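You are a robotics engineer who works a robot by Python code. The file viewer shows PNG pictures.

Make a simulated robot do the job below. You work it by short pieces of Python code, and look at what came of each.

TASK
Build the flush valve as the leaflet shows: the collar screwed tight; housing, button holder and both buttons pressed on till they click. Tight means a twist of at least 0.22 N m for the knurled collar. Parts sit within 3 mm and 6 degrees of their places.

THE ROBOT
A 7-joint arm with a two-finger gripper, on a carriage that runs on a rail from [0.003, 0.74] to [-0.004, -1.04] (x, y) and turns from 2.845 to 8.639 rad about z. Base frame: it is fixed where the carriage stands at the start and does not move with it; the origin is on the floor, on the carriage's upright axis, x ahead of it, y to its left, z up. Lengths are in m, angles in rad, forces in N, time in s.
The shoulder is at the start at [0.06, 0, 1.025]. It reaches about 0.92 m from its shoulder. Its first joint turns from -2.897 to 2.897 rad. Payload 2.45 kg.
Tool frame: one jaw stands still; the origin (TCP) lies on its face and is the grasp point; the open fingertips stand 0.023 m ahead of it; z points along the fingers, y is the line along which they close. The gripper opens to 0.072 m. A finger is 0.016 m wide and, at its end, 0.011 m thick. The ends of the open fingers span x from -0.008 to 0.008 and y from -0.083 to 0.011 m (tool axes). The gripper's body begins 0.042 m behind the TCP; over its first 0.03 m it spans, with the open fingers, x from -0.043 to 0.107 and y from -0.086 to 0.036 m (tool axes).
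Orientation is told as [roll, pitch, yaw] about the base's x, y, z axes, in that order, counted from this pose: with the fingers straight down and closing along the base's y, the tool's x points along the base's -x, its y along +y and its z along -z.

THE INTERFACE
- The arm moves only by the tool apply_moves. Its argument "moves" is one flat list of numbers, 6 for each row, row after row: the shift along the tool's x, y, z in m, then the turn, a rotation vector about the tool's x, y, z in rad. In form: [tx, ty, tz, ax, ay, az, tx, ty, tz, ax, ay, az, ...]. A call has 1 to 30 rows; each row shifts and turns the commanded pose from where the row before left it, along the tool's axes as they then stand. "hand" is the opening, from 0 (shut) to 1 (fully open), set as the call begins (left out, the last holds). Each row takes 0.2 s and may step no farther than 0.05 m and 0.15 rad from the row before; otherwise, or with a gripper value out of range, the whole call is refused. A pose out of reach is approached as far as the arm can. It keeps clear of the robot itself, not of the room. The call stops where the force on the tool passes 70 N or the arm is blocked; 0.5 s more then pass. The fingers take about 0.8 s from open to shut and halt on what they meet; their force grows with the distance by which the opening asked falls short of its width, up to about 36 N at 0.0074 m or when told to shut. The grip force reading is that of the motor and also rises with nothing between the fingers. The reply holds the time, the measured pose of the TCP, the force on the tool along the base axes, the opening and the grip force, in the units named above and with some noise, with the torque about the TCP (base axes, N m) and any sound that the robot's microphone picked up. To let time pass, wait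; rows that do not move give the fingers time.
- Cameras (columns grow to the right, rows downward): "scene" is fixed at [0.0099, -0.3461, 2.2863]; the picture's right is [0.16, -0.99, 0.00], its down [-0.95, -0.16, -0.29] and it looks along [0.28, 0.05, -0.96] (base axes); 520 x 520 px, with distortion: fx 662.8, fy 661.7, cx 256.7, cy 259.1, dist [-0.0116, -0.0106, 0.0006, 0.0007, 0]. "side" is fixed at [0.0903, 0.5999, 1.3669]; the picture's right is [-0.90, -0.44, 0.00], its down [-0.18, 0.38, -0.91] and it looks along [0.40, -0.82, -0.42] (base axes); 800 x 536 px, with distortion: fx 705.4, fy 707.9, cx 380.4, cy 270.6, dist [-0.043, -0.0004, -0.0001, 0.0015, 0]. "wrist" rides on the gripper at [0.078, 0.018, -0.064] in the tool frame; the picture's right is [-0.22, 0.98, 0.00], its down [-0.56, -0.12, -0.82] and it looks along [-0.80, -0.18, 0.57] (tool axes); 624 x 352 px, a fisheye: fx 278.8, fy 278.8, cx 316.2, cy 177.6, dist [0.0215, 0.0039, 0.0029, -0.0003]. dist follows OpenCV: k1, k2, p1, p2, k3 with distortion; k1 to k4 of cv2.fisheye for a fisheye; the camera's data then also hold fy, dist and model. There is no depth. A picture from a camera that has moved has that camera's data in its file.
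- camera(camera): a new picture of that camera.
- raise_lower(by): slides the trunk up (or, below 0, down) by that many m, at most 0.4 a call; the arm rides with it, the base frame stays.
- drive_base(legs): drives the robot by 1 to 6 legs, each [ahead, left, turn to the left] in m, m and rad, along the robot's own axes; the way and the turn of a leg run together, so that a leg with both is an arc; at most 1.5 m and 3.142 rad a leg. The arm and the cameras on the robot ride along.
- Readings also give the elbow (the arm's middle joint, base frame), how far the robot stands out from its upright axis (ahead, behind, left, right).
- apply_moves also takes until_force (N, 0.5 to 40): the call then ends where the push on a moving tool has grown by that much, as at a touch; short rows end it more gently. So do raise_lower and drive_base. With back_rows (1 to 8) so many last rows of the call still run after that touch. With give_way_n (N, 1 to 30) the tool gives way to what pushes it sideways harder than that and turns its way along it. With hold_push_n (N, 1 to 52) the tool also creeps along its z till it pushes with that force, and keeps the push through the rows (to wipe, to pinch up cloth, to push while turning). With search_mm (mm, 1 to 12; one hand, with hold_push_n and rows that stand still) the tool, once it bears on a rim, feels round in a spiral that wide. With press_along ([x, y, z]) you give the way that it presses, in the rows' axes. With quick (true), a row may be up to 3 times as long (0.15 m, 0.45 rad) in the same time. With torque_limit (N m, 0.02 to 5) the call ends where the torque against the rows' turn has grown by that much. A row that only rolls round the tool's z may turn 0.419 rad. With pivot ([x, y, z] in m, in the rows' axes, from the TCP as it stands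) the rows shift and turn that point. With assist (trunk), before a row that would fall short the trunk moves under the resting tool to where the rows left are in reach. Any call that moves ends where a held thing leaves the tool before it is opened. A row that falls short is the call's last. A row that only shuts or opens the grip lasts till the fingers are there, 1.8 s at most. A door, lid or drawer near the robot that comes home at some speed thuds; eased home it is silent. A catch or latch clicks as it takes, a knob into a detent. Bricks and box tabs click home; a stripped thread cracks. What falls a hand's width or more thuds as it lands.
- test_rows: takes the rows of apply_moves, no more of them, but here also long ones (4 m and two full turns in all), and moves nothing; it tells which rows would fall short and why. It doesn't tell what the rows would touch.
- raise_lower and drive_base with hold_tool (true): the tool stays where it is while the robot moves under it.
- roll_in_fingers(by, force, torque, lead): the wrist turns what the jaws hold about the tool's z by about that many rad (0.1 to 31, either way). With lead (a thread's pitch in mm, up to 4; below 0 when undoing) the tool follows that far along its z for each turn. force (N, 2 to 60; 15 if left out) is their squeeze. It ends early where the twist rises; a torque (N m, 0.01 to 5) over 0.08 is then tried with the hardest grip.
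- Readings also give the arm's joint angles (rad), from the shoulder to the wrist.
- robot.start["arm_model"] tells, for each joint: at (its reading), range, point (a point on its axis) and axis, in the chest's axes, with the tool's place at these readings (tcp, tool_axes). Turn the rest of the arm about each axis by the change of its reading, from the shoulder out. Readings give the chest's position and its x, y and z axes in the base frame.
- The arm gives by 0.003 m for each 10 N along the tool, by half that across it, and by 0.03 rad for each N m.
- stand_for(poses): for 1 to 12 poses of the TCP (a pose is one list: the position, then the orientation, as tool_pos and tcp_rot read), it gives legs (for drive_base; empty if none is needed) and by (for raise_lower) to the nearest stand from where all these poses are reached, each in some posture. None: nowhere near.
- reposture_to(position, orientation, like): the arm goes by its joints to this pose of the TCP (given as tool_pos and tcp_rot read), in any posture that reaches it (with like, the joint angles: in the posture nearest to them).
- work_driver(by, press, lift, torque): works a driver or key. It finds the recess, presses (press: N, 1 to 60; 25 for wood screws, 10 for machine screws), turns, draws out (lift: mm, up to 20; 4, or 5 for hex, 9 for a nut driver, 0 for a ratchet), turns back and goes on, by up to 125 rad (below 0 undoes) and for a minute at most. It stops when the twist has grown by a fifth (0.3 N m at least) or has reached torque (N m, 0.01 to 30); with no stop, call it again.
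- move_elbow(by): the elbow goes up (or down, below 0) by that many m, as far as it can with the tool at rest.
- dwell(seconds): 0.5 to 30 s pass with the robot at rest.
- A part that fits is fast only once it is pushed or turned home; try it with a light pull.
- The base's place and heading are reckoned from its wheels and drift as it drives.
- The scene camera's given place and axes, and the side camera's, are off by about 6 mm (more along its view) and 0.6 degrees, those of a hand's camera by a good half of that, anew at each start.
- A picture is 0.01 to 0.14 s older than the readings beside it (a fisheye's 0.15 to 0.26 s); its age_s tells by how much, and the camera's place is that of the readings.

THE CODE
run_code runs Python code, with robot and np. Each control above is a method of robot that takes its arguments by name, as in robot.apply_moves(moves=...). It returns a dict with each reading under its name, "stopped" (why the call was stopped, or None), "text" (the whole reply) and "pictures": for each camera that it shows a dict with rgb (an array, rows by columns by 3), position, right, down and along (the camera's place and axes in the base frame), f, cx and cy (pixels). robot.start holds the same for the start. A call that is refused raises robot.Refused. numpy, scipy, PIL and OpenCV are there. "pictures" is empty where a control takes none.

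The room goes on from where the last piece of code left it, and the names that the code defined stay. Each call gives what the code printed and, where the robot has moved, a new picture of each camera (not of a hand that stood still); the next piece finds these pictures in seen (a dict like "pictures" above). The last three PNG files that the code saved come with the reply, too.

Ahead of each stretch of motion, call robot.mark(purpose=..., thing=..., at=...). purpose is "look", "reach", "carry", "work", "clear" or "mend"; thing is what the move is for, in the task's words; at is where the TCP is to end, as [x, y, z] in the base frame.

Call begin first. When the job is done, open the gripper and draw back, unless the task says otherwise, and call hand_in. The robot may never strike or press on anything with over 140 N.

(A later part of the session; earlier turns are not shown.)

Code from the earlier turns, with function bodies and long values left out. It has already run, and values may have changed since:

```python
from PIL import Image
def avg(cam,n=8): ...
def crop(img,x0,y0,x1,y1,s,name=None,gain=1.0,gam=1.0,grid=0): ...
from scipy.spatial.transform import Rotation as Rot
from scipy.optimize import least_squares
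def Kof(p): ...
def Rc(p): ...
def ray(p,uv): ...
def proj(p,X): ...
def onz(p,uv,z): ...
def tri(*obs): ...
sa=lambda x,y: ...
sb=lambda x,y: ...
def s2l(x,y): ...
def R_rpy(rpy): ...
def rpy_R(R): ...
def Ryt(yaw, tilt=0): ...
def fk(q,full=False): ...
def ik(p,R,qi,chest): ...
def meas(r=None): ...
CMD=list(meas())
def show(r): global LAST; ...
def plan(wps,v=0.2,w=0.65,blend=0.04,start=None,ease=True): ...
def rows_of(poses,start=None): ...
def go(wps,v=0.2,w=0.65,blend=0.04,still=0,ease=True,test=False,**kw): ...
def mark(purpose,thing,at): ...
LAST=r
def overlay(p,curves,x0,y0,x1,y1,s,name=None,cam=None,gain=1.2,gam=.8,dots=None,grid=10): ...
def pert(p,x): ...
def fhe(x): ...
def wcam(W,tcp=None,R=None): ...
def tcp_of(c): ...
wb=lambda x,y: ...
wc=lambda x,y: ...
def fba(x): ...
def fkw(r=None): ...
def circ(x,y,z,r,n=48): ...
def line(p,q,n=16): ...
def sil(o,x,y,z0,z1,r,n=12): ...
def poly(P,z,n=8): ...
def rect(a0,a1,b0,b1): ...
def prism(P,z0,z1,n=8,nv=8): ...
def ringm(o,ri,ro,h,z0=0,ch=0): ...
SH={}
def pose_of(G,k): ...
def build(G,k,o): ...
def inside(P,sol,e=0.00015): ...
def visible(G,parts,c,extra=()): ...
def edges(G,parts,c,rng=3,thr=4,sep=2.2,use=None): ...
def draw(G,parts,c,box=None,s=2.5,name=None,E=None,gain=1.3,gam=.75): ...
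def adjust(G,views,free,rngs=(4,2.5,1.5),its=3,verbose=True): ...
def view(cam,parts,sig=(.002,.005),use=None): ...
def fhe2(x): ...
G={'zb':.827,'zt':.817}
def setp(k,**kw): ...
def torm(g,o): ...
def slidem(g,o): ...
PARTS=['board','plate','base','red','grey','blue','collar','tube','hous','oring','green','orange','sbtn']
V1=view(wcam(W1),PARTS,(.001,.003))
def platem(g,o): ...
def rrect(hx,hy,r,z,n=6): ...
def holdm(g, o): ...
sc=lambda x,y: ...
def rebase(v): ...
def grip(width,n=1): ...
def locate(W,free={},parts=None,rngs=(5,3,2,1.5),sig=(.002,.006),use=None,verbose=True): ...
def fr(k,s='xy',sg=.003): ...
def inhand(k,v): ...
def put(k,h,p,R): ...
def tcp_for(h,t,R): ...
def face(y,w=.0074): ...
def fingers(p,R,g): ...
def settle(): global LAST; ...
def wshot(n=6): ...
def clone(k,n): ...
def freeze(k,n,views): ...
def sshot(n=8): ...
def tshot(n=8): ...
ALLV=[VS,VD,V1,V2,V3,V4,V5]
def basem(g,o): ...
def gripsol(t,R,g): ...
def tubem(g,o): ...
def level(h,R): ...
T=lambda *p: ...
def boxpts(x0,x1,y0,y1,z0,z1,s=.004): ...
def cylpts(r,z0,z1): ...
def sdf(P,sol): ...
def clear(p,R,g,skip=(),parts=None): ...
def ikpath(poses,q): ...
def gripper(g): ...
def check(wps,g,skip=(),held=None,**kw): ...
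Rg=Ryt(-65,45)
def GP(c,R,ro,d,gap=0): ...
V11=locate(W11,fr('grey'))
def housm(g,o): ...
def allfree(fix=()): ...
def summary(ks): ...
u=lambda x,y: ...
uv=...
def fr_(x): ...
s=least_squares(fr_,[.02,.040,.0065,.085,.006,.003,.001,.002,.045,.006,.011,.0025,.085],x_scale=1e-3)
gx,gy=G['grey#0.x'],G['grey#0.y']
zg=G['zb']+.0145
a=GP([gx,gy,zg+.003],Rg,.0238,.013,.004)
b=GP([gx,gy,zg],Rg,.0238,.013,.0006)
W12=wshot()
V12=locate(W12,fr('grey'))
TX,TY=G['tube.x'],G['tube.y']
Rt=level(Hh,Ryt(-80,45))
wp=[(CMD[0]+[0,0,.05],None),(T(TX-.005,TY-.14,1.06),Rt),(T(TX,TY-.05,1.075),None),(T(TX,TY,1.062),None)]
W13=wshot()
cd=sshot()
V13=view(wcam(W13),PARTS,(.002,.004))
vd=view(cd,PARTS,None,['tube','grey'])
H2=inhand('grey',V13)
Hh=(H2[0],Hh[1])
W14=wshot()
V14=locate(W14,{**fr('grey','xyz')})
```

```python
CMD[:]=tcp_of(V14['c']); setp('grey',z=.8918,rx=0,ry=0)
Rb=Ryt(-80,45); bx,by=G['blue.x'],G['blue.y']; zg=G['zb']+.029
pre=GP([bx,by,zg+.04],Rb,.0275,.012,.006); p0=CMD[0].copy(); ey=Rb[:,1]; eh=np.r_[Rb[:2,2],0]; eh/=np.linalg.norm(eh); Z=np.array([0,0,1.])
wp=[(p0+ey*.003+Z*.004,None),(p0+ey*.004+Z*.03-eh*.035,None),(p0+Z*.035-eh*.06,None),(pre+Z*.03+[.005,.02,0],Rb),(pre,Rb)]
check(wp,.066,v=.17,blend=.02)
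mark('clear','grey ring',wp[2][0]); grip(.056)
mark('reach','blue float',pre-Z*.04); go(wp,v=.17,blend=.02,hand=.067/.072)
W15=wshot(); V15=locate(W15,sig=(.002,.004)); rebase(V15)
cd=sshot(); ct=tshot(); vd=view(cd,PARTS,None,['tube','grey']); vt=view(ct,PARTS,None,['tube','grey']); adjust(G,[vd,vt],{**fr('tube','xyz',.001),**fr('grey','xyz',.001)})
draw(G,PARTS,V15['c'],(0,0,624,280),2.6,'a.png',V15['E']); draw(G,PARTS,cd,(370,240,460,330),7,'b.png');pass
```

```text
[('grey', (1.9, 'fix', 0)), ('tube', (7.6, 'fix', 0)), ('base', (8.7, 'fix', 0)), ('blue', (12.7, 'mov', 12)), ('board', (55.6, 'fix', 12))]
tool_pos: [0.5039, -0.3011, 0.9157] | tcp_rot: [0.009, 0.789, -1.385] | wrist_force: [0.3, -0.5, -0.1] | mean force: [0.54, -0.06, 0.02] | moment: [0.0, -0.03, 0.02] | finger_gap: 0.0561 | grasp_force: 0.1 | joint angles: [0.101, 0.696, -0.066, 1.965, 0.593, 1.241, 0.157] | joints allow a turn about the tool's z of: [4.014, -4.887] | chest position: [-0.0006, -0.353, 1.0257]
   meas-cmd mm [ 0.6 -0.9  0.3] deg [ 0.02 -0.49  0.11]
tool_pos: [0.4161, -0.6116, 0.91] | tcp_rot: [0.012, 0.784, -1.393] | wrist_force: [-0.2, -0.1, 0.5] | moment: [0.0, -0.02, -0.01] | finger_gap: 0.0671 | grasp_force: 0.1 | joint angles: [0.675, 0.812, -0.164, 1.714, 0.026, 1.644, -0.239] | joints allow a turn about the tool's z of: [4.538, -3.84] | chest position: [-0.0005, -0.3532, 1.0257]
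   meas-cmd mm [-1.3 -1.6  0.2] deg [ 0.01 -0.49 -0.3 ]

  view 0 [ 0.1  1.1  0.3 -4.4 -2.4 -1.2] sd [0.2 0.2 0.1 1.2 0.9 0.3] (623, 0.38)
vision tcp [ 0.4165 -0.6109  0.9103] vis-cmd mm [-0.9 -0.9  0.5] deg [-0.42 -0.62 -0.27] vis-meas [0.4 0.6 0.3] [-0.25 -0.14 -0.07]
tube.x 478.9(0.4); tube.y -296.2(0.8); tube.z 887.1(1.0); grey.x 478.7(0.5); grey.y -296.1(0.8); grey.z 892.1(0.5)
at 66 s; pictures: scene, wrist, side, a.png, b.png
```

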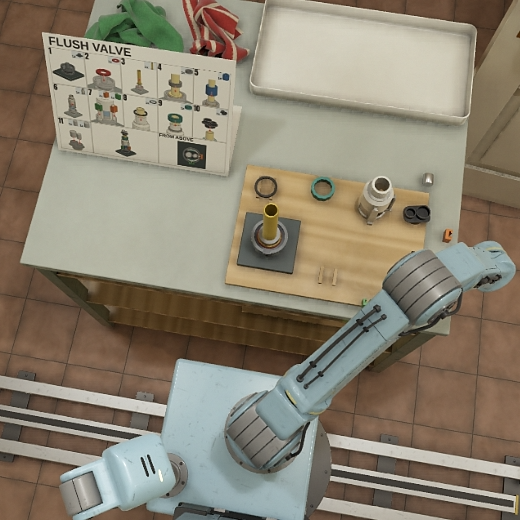

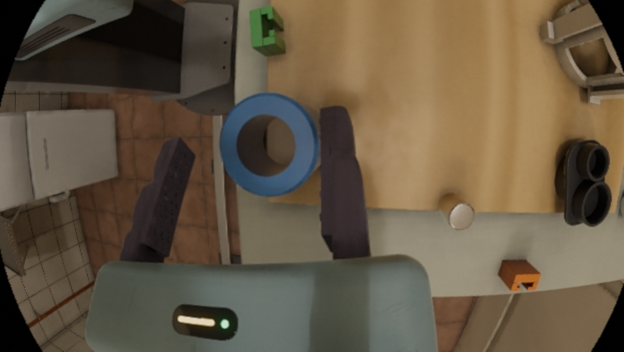

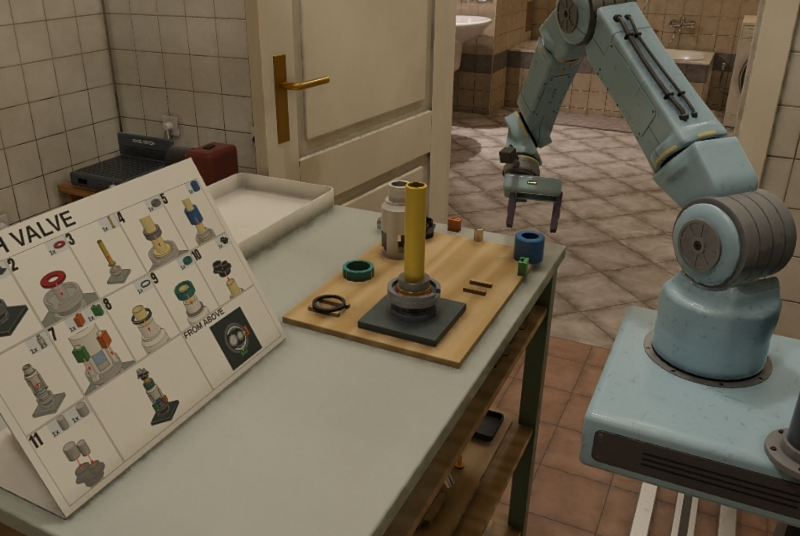

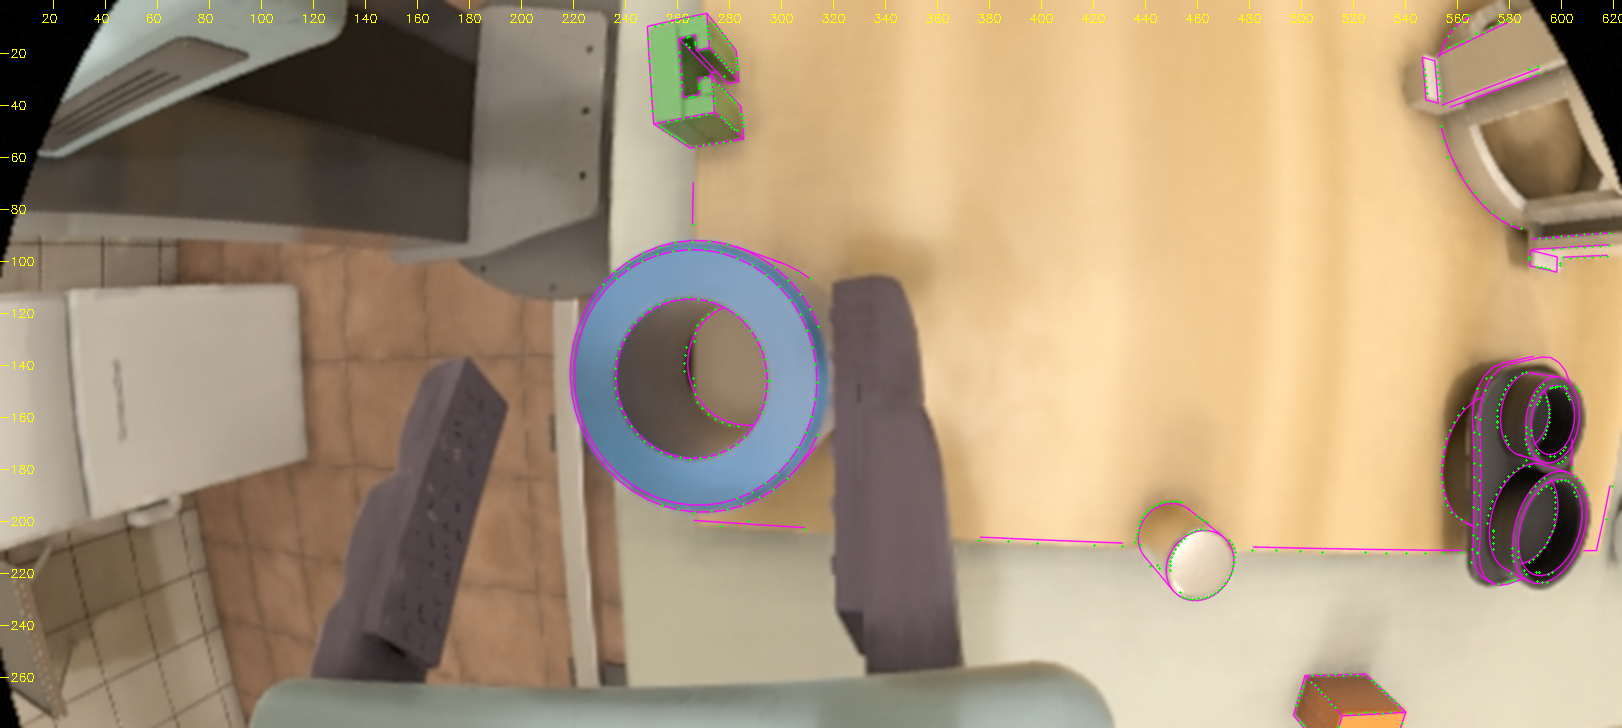

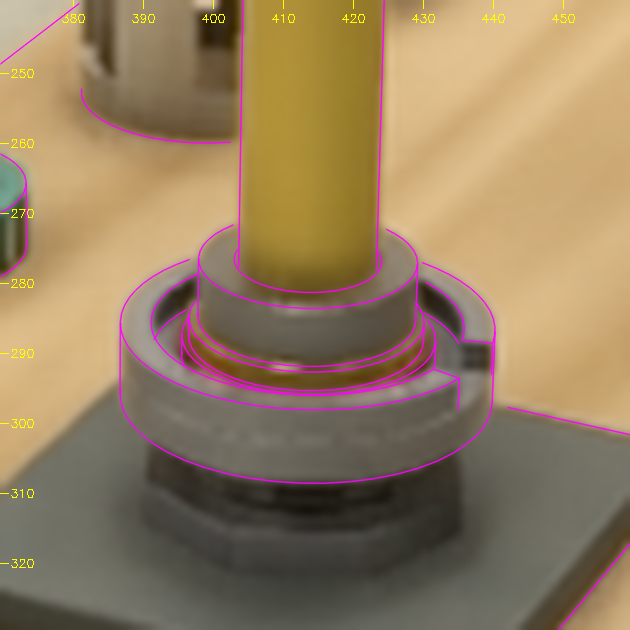

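```python
V15['sig']=(.001,.003); V15['parts']=['tube#f' if p=='tube' else p for p in V15['parts']]; ALLV.append(V15)
adjust(G,ALLV,allfree(),rngs=(2,1.5),its=2,verbose=False); summary(['base','blue','green','hous','holder','orange','sbtn','oring','collar','tube#f']); print(G['zb'],G['zt'])
for v in ALLV: print((v['x']*1e3).round(1),v['rms'])
freeze('blue','blue#0',ALLV)
rebase(V15); bx,by=G['blue.x'],G['blue.y']
a=GP([bx,by,zg+.004],Rb,.0275,.012,.005); b=GP([bx,by,zg],Rb,.0275,.012,.0007)
mark('reach','blue float',b)
go([(a,Rb),(b,None)],v=.05,blend=.003)
grip(.0485)
W16=wshot(); V16=locate(W16,{**fr('blue'),'blue.rx':.003,'blue.ry':.003}); Hh=inhand('blue',V16); rebase(V16)
Image.fromarray(np.hstack([crop(W15['rgbf'],430,185,485,240,12,gain=1.1),crop(W15['rgbf'],490,248,545,303,12,gain=1.3)])).save('a.png'); crop(W15['rgbf'],540,125,624,240,10,'b.png',gain=2,gam=.6);pass
```

```text
base x=478.5 y=-296.4 z=890.6 ro=40.9 ri=34.2 d=7.6 rp=12.0 hp=23.1 rt=8.9 hb=17.5 nw=9.3 a=-3.5
blue x=383.0 y=-607.6 ri=15.9 ro=27.4 h=45.0
green t=7.2 w=12.4 h=25.8 ws=7.6 wl=3.7 tl=3.1 tb=7.2 x=373.1 y=-537.6 a=113.9
hous x=608.3 y=-520.2 a=-3.5 ro=33.5 h1=94.7 rs=27.2 h2=107.6 rn=20.6 ri=15.5 h=136.9 xr=41.4 wr=7.0 hr=84.9 tr=3.1 ht=4.9 cw=2.0 ct=0.8 xk=46.0 wk=6.0 hk=11.4
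holder x=602.8 y=-623.4 a=3370.7 r0=20.6 h0=13.9 h1=16.2 h2=27.6 hx=19.8 hy=31.2 rc=13.5 yl=13.5 ys=-16.5 rl=13.8 rs=9.4 w=2.3
orange t=7.1 w=12.1 h=25.2 ws=6.5 wl=3.7 tl=3.0 tb=6.0 x=566.7 y=-703.0 a=-1599.2
sbtn x=495.2 y=-647.3 ro=8.5 h=25.0
oring x=613.6 y=-266.8 z=839.7 R=24.2 r=3.1
collar x=631.7 y=-400.3 ri=21.1 ro=27.5 h=17.4
tube#f x=479.8 y=-297.3 z=891.4 a=-2.6 rx=0.0 ry=0.0
0.8324003630635192 0.8206749550512353
[ 5.3 -1.6  3.9  0.9  3.1  1.7] (855, 0.12)
[-0.9 -2.1 -1.  -0.7 -1.9  1.8] (906, 0.13)
[-0.4  0.2  0.1  0.9 -1.9  0.5] (1009, 0.13)
[ 0.6 -0.1 -0.7  0.7 -4.4 -9.5] (768, 0.13)
[-0.2 -0.2  0.5 -0.9 -4.7 -0. ] (595, 0.22)
[ 0.5 -0.3  0.1  1.1 -2.6 -0. ] (734, 0.14)
[-1.7  0.1 -0.4  0.6 -1.1  0.9] (660, 0.13)
[ 0.  -0.6 -0.2  1.6 -0.   0.7] (780, 0.13)
[ 0.3  0.1 -1.4 -0.5  0.6 -0.5] (667, 0.19)
[-0.5  0.9 -1.2 -3.4 -0.7  1.1] (442, 0.13)
[ 0.3  0.6  0.9  0.2  0.2 -0.2] (516, 0.23)
[ 0.3  0.4  0.  -0.7 -1.3 -2. ] (649, 0.24)
vision tcp [ 0.4165 -0.6112  0.91  ] vis-cmd mm [ 0.  -0.3 -0.3] deg [ 0.21  0.06 -0.05] vis-meas [0.4 0.3 0. ] [-0.04 -0.08 -0.11]
tool_pos: [0.4121, -0.6086, 0.8692] | tcp_rot: [0.002, 0.79, -1.393] | wrist_force: [-1.0, 0.8, 0.6] | moment: [-0.02, 0.0, 0.03] | finger_gap: 0.0671 | grasp_force: 0.0 | joint angles: [0.675, 0.888, -0.164, 1.717, 0.07, 1.567, -0.25] | joints allow a turn about the tool's z of: [4.712, -3.84] | chest position: [-0.0006, -0.3531, 1.0257]
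   meas-cmd mm [-0.1  2.4 -0.6] deg [ 0.27 -0.03  0.11]
tool_pos: [0.412, -0.6086, 0.8693] | tcp_rot: [0.002, 0.79, -1.393] | wrist_force: [0.1, -1.1, -0.2] | mean force: [-0.07, 0.21, 0.32] | moment: [0.04, -0.03, -0.03] | finger_gap: 0.0538 | grasp_force: 21.7 | joint angles: [0.675, 0.888, -0.164, 1.717, 0.07, 1.569, -0.25] | joints allow a turn about the tool's z of: [4.712, -3.84] | chest position: [-0.0006, -0.353, 1.0257]
   meas-cmd mm [-0.2  2.4 -0.5] deg [ 0.27 -0.03  0.11]
blue.x 385.2(0.1); blue.y -607.1(0.1); blue.rx -0.3(2.6); blue.ry 5.0(2.3)
  view 0 [ 0.5 -1.6 -0.6  1.9 -1.9  1.9] sd [0.1 0.2 0.1 1.4 0.8 0.4] (415, 0.25)
in hand [-20.3  -26.64  30.96] axis [ 0.711   0.0086 -0.7031] xdir [-0.1307  0.9841 -0.1202]
vision tcp [ 0.4127 -0.61    0.8687] vis-cmd mm [ 0.5  1.  -1.1] deg [ 0.38 -0.14  0.22] vis-meas [ 0.7 -1.4 -0.6] [ 0.11 -0.11  0.11]
at 69 s; pictures: scene, wrist, side, a.png, b.png
```

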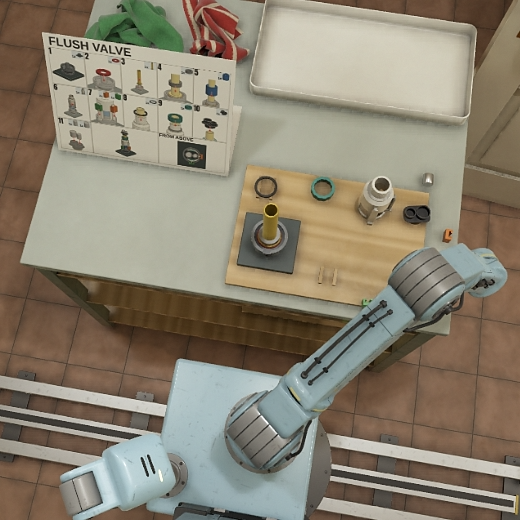

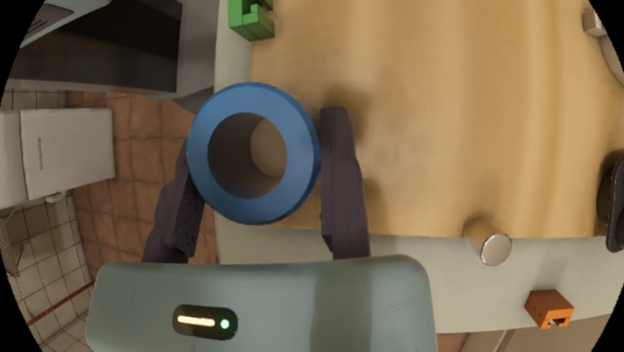

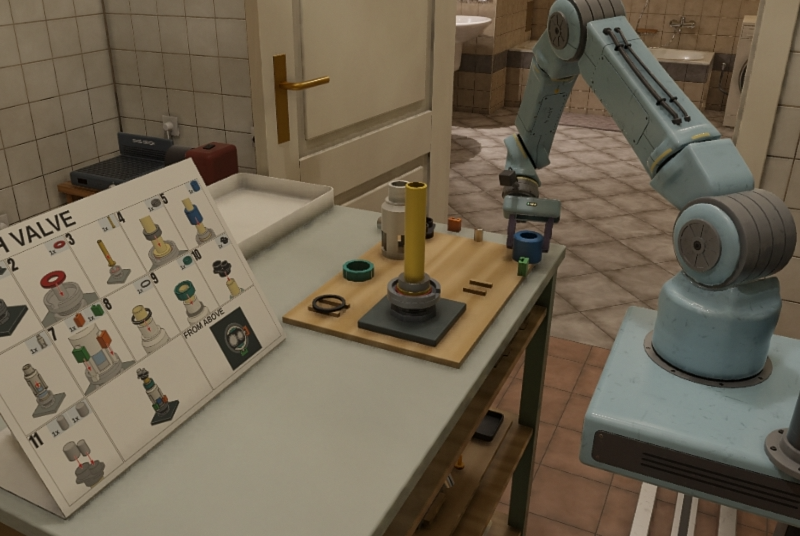

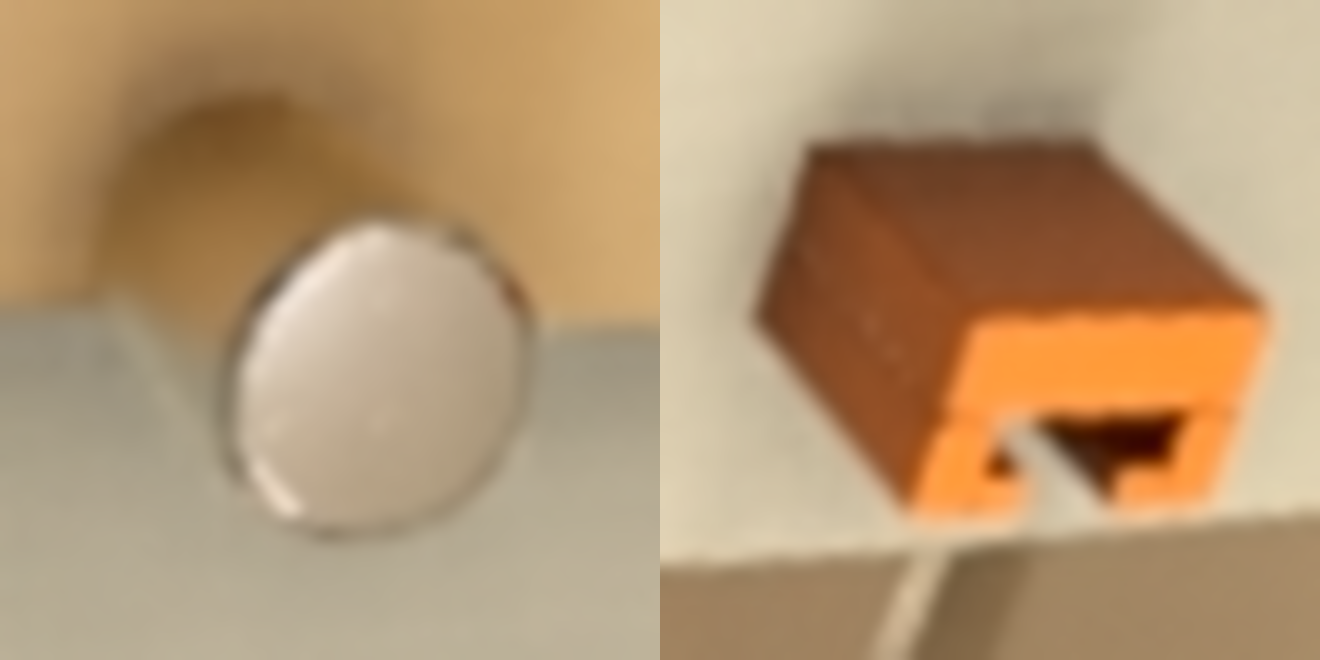

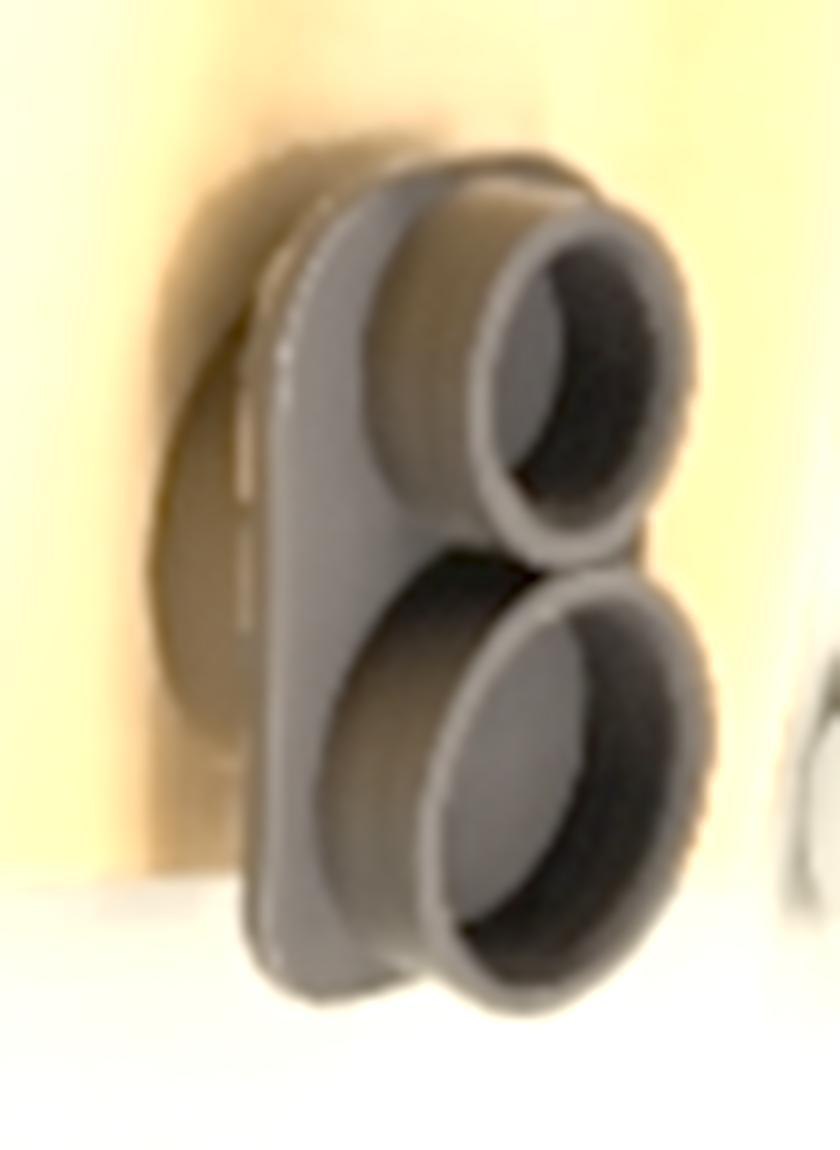

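```python
summary(['tube']); setp('tube',ri=.0121,ro=.015,rf=.0258,hf=.0045,h=.1647,ch=.0015,z=.8874); clone('tube','tube#f')
freeze('blue','blue#16',[V16]); V16['sig']=(.001,.003); V16['parts']=['tube#f' if p=='tube' else p for p in V16['parts']]; ALLV.append(V16)
TX,TY=G['tube.x'],G['tube.y']
Rt=level(Hh,Ryt(-80,45))
wp=[(CMD[0]+[0,0,.06],None),(T(TX-.03,TY-.14,1.06),Rt),(T(TX-.01,TY-.05,1.075),None),(T(TX,TY,1.062),None)]
check(wp+[(T(TX,TY,.906),None)],.054,['blue'],v=.17,blend=.025)
mark('carry','blue float',T(TX,TY,.906)); go(wp,v=.17,blend=.025)
W17=wshot(); cd=sshot(); ct=tshot(); put('blue',Hh,*meas())
V17=view(wcam(W17),PARTS,(.002,.004)); vd=view(cd,PARTS,None,['tube','blue']); adjust(G,[V17,vd],{**fr('blue','xyz'),'blue.rx':.007,'blue.ry':.007},rngs=(6,4,2,1.5)); H2=inhand('blue',V17); rebase(V17); print(TX,TY)
draw(G,PARTS,V17['c'],(160,60,420,240),6,'a.png',V17['E'],gain=1); Image.fromarray(np.hstack([draw(G,PARTS,cd,(380,120,460,210),8,None,vd['E']),draw(G,PARTS,ct,(245,180,305,240),12,gain=1)])).save('b.png')
```

```text
tube x=478.9 y=-296.2 ri=12.1 ro=15.0 rf=25.7 hf=4.4 h=164.4 ch=1.5 rx=0.0 ry=0.0 z=887.1 a=-2.7
[('tube', (7.2, 'body', 17)), ('grey', (14.8, 'mov', 19)), ('base', (18.5, 'mov', 19)), ('board', (22.9, 'fix', 0)), ('table', (34.9, 'mov', 0))]
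tool_pos: [0.5073, -0.2996, 1.0967] | tcp_rot: [0.0, 0.792, -1.393] | wrist_force: [-0.2, 0.4, 0.2] | moment: [0.0, -0.02, 0.0] | finger_gap: 0.0538 | grasp_force: 21.2 | joint angles: [0.105, 0.4, -0.054, 1.803, 0.295, 1.618, 0.405] | joints allow a turn about the tool's z of: [3.84, -4.887] | chest position: [-0.0005, -0.353, 1.0257]
   meas-cmd mm [ 1.2 -0.3 -1.7] deg [-0.03  0.5   0.19]
blue.x 479.0(0.2); blue.y -295.8(0.3); blue.z 1060.5(0.2); blue.rx -5.5(3.1); blue.ry 21.0(3.1)
  view 0 [-0.   1.5 -0.1 -4.6 -0.2 -2. ] sd [0.3 0.4 0.2 1.  0.8 0.8] (491, 0.22)
in hand [-20.43 -27.27  31.2 ] axis [ 0.7089  0.021  -0.705 ] xdir [-0.1384  0.9843 -0.1098]
vision tcp [ 0.5072 -0.2986  1.097 ] vis-cmd mm [ 1.   0.7 -1.4] deg [-0.34  0.47  0.13] vis-meas [-0.  1.  0.] [-0.26 -0.01 -0.11]
0.4788559380565995 -0.29621102139628624
at 73 s; pictures: scene, wrist, side, a.png, b.png
```

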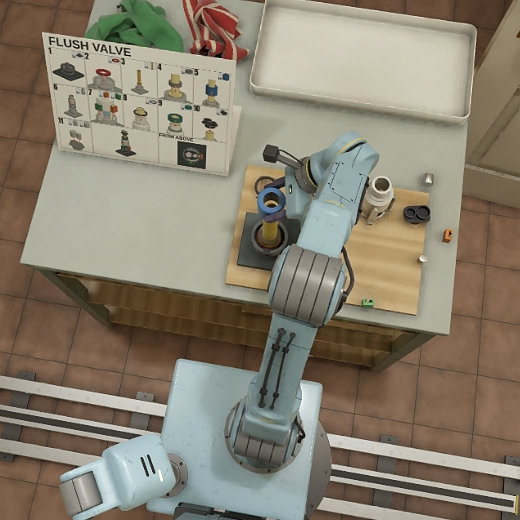

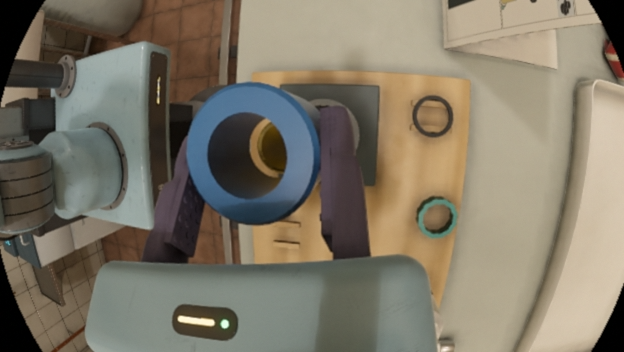

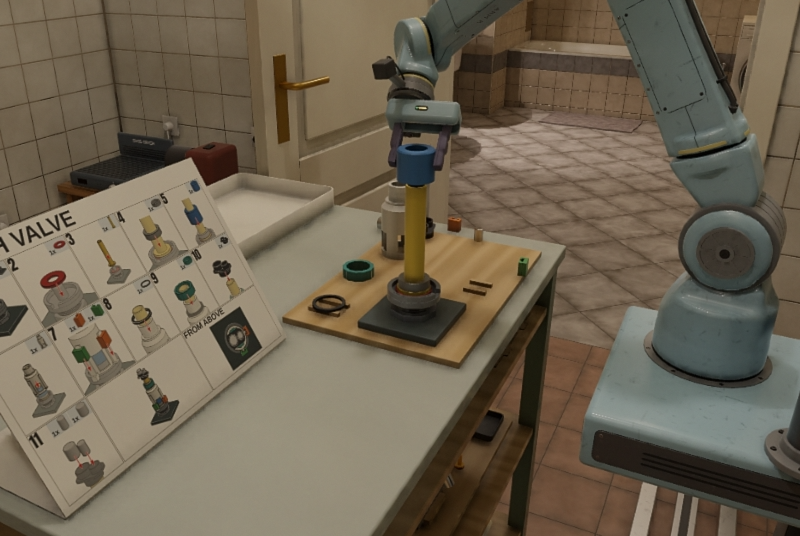

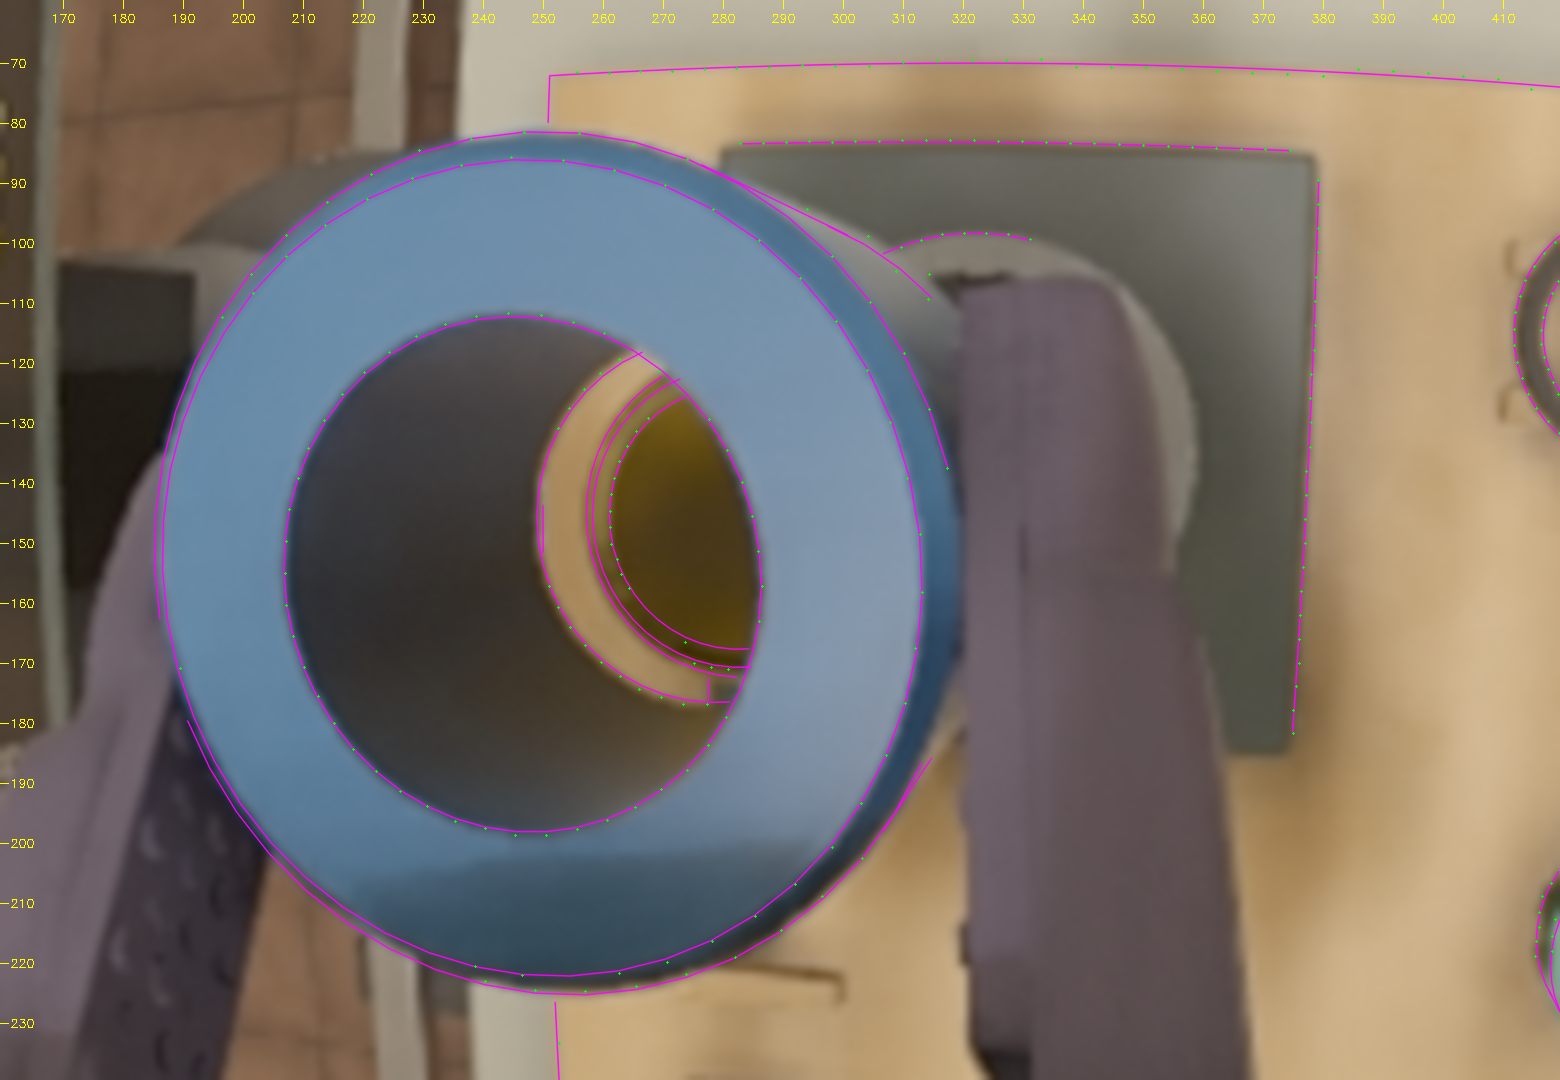

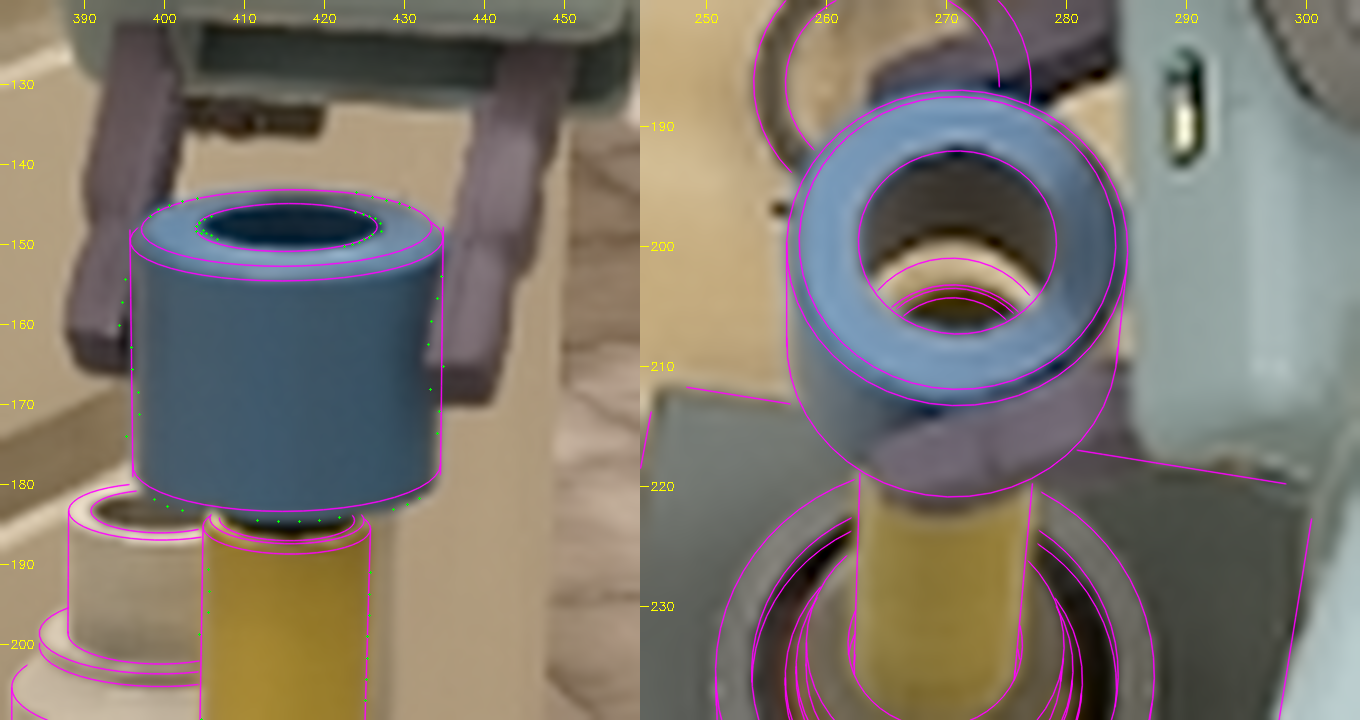

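```python
def ring2(g,o,ch=0):
    c,s=ringm(o,g('ri'),g('ro'),g('h'),ch=ch); c[2]=circ(0,0,0,g('ro')); c[3]=circ(0,0,g('zc'),g('ri')); s=[('c',a[1],a[2],g('zc'),a[4]) for a in s]+[('c',g('ri')+.003,g('ro'),0,g('zc')+.001)]; return c,s
SH['blue']=lambda g,o:ring2(g,o,.002); SH['grey']=SH['collar']=ring2; setp('blue',zc=.003); setp('grey',zc=.002); setp('collar',zc=.001)
put('blue',Hh,*meas()); vt=view(ct,PARTS,None,['blue'])
adjust(G,[V17,vd],{**fr('blue','xyz'),'blue.rx':.007,'blue.ry':.007,'blue.zc':.003},rngs=(4,2,1.5)); Hh=inhand('blue',V17); rebase(V17)
Rt=level(Hh,Ryt(-80,45))
mark('carry','blue float',T(TX,TY,.906))
r=go([(T(TX,TY,1.054),Rt),(T(TX,TY,.9045),None)],v=.035,blend=.002,until_force=5)
W18=wshot(); print(LAST['mean force'],LAST['moment']); put('blue',Hh,*meas()); V18=locate(W18,{**fr('blue','xyz')}); inhand('blue',V18); print(tcp_of(V18['c'])[0])
```

```text
blue.x 479.6(0.2); blue.y -295.8(0.2); blue.z 1060.7(0.2); blue.rx -0.2(2.7); blue.ry 8.2(4.3); blue.zc 2.1(0.5)
  view 0 [-0.   1.2  0.  -3.8 -0.2 -1.8] sd [0.2 0.3 0.2 0.9 0.8 0.7] (492, 0.24)
in hand [-20.29 -26.63  31.2 ] axis [ 0.7075  0.0077 -0.7066] xdir [-0.1295  0.9844 -0.1189]
vision tcp [ 0.5072 -0.2988  1.0971] vis-cmd mm [-0.  -0.3  0.1] deg [ 0.05 -0.    0.01] vis-meas [-0.   0.8  0.1] [-0.22 -0.01 -0.1 ]
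tool_pos: [0.5064, -0.2991, 0.9419] | tcp_rot: [0.007, 0.79, -1.395] | wrist_force: [1.5, 0.1, 4.2] | moment: [0.0, 0.12, -0.01] | finger_gap: 0.0538 | grasp_force: 21.3 | joint angles: [0.11, 0.644, -0.049, 1.955, 0.552, 1.276, 0.216] | joints allow a turn about the tool's z of: [4.014, -4.887] | chest position: [-0.0006, -0.353, 1.0258]
   meas-cmd mm [0.3 0.2 0.8] deg [ 0.2   0.2  -0.21]
[1.09, -0.04, 3.73] [0.02, 0.12, -0.02]
blue.x 477.6(0.1); blue.y -295.3(0.1); blue.z 905.8(0.3)
  view 0 [-1.4  0.3  1.   1.3 -1.4 -1.6] sd [0.1 0.  0.1 0.4 0.5 0.5] (467, 0.25)
in hand [-20.64 -26.73  31.5 ] axis [ 0.7083  0.0093 -0.7059] xdir [-0.1293  0.9847 -0.1168]
[ 0.505  -0.2986  0.9428]
at 80 s; pictures: scene, wrist, side
```

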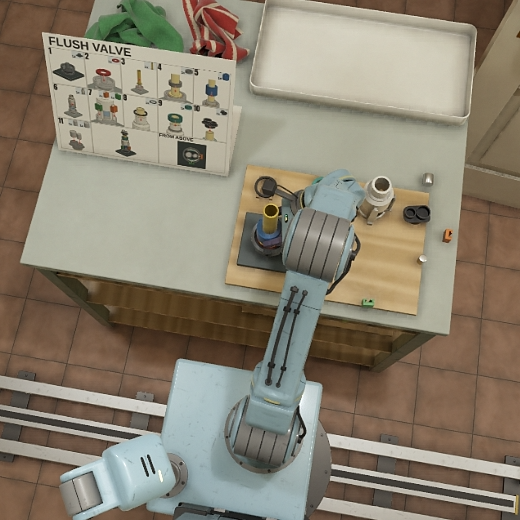

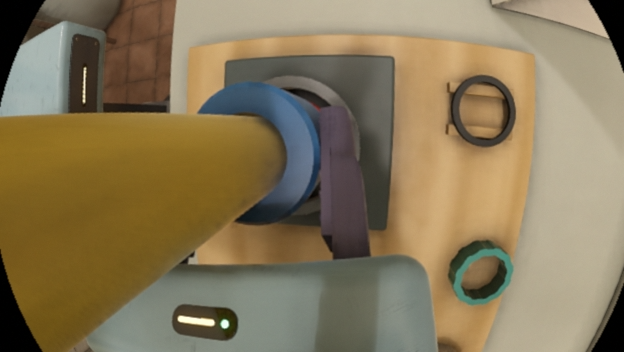

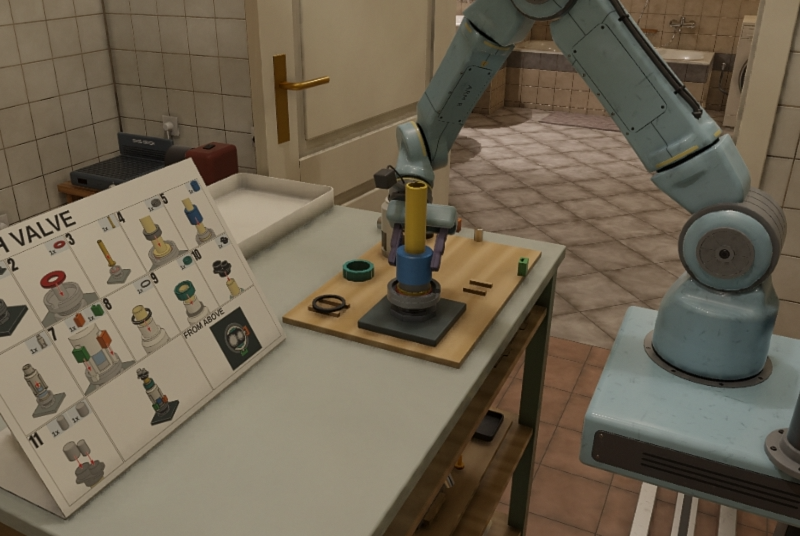

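```python
CMD[:]=tcp_of(V18['c']); CMD[0]=CMD[0]-Z*.001; setp('blue',x=TX,y=TY,z=.9058,rx=0,ry=0)
hx,hy=G['hous.x'],G['hous.y']
pre=np.array([hx,hy+.0206+.007,1.005]); p0=CMD[0].copy()
wp=[(p0+ey*.003+Z*.004,None),(p0+ey*.004+Z*.04-eh*.035,None),(p0+Z*.085-eh*.07,None),(pre+[-.02,.03,.03],Ryt(-10,6)),(pre,Ryt(0))]
check(wp,.062,v=.17,blend=.02)
mark('clear','blue float',wp[2][0]); grip(.063)
mark('reach','housing',pre-Z*.04); go(wp,v=.17,blend=.02)
W19=wshot(); V19=locate(W19,sig=(.002,.003)); rebase(V19)
cd=sshot(); ct=tshot(); vd=view(cd,PARTS,None,['tube','grey','blue']); vt=view(ct,PARTS,None,['tube','grey','blue']); adjust(G,[vd,vt],{**fr('tube','xyzuv',.001),**fr('blue','xyz',.001)})
draw(G,PARTS,V19['c'],(0,0,624,280),2.6,'a.png',V19['E']); Image.fromarray(np.hstack([draw(G,PARTS,cd,(370,160,460,330),6),draw(G,PARTS,ct,(225,180,310,282),10,gain=1)])).save('b.png')
```

```text
[('blue', (0.5, 'fix', 0)), ('tube', (9.1, 'body', 0)), ('hous', (14.5, 'fix', 17)), ('grey', (20.9, 'fix', 0)), ('base', (39.0, 'fix', 1))]
tool_pos: [0.5062, -0.2991, 0.9423] | tcp_rot: [0.019, 0.791, -1.388] | wrist_force: [0.1, -0.2, 0.7] | mean force: [0.32, 0.45, 1.68] | moment: [0.01, -0.02, 0.0] | finger_gap: 0.0636 | grasp_force: 0.1 | joint angles: [0.112, 0.644, -0.047, 1.96, 0.56, 1.267, 0.206] | joints allow a turn about the tool's z of: [4.014, -4.887] | chest position: [-0.0006, -0.353, 1.0257]
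   meas-cmd mm [ 1.2 -0.5  0.5] deg [ 0.07 -0.39  0.  ]
tool_pos: [0.6089, -0.492, 1.0049] | tcp_rot: [-0.005, -0.003, 0.001] | wrist_force: [-0.5, -0.6, 0.2] | moment: [0.03, 0.0, 0.04] | finger_gap: 0.0636 | grasp_force: 0.0 | joint angles: [0.274, 0.642, 0.058, 1.494, -0.368, 1.178, -0.534] | joints allow a turn about the tool's z of: [5.411, -2.793] | chest position: [-0.0007, -0.353, 1.0257]
   meas-cmd mm [ 0.6  0.6 -0.1] deg [-0.29 -0.17  0.06]

  view 0 [ 1.7 -0.2  0.2  1.8  1.1 -1.5] sd [0.1 0.1 0.1 0.5 0.7 0.5] (538, 0.29)
vision tcp [ 0.6105 -0.4921  1.0051] vis-cmd mm [2.2 0.6 0.1] deg [-0.18 -0.11 -0.03] vis-meas [ 1.6 -0.2  0.1] [ 0.1   0.06 -0.09]
tube.x 478.9(0.8); tube.y -296.0(0.9); tube.z 887.4(1.0); tube.rx -5.4(13.5); tube.ry -1.5(7.8); blue.x 477.8(0.4); blue.y -296.4(0.7); blue.z 905.9(0.5)
at 86 s; pictures: scene, wrist, side, a.png, b.png
```

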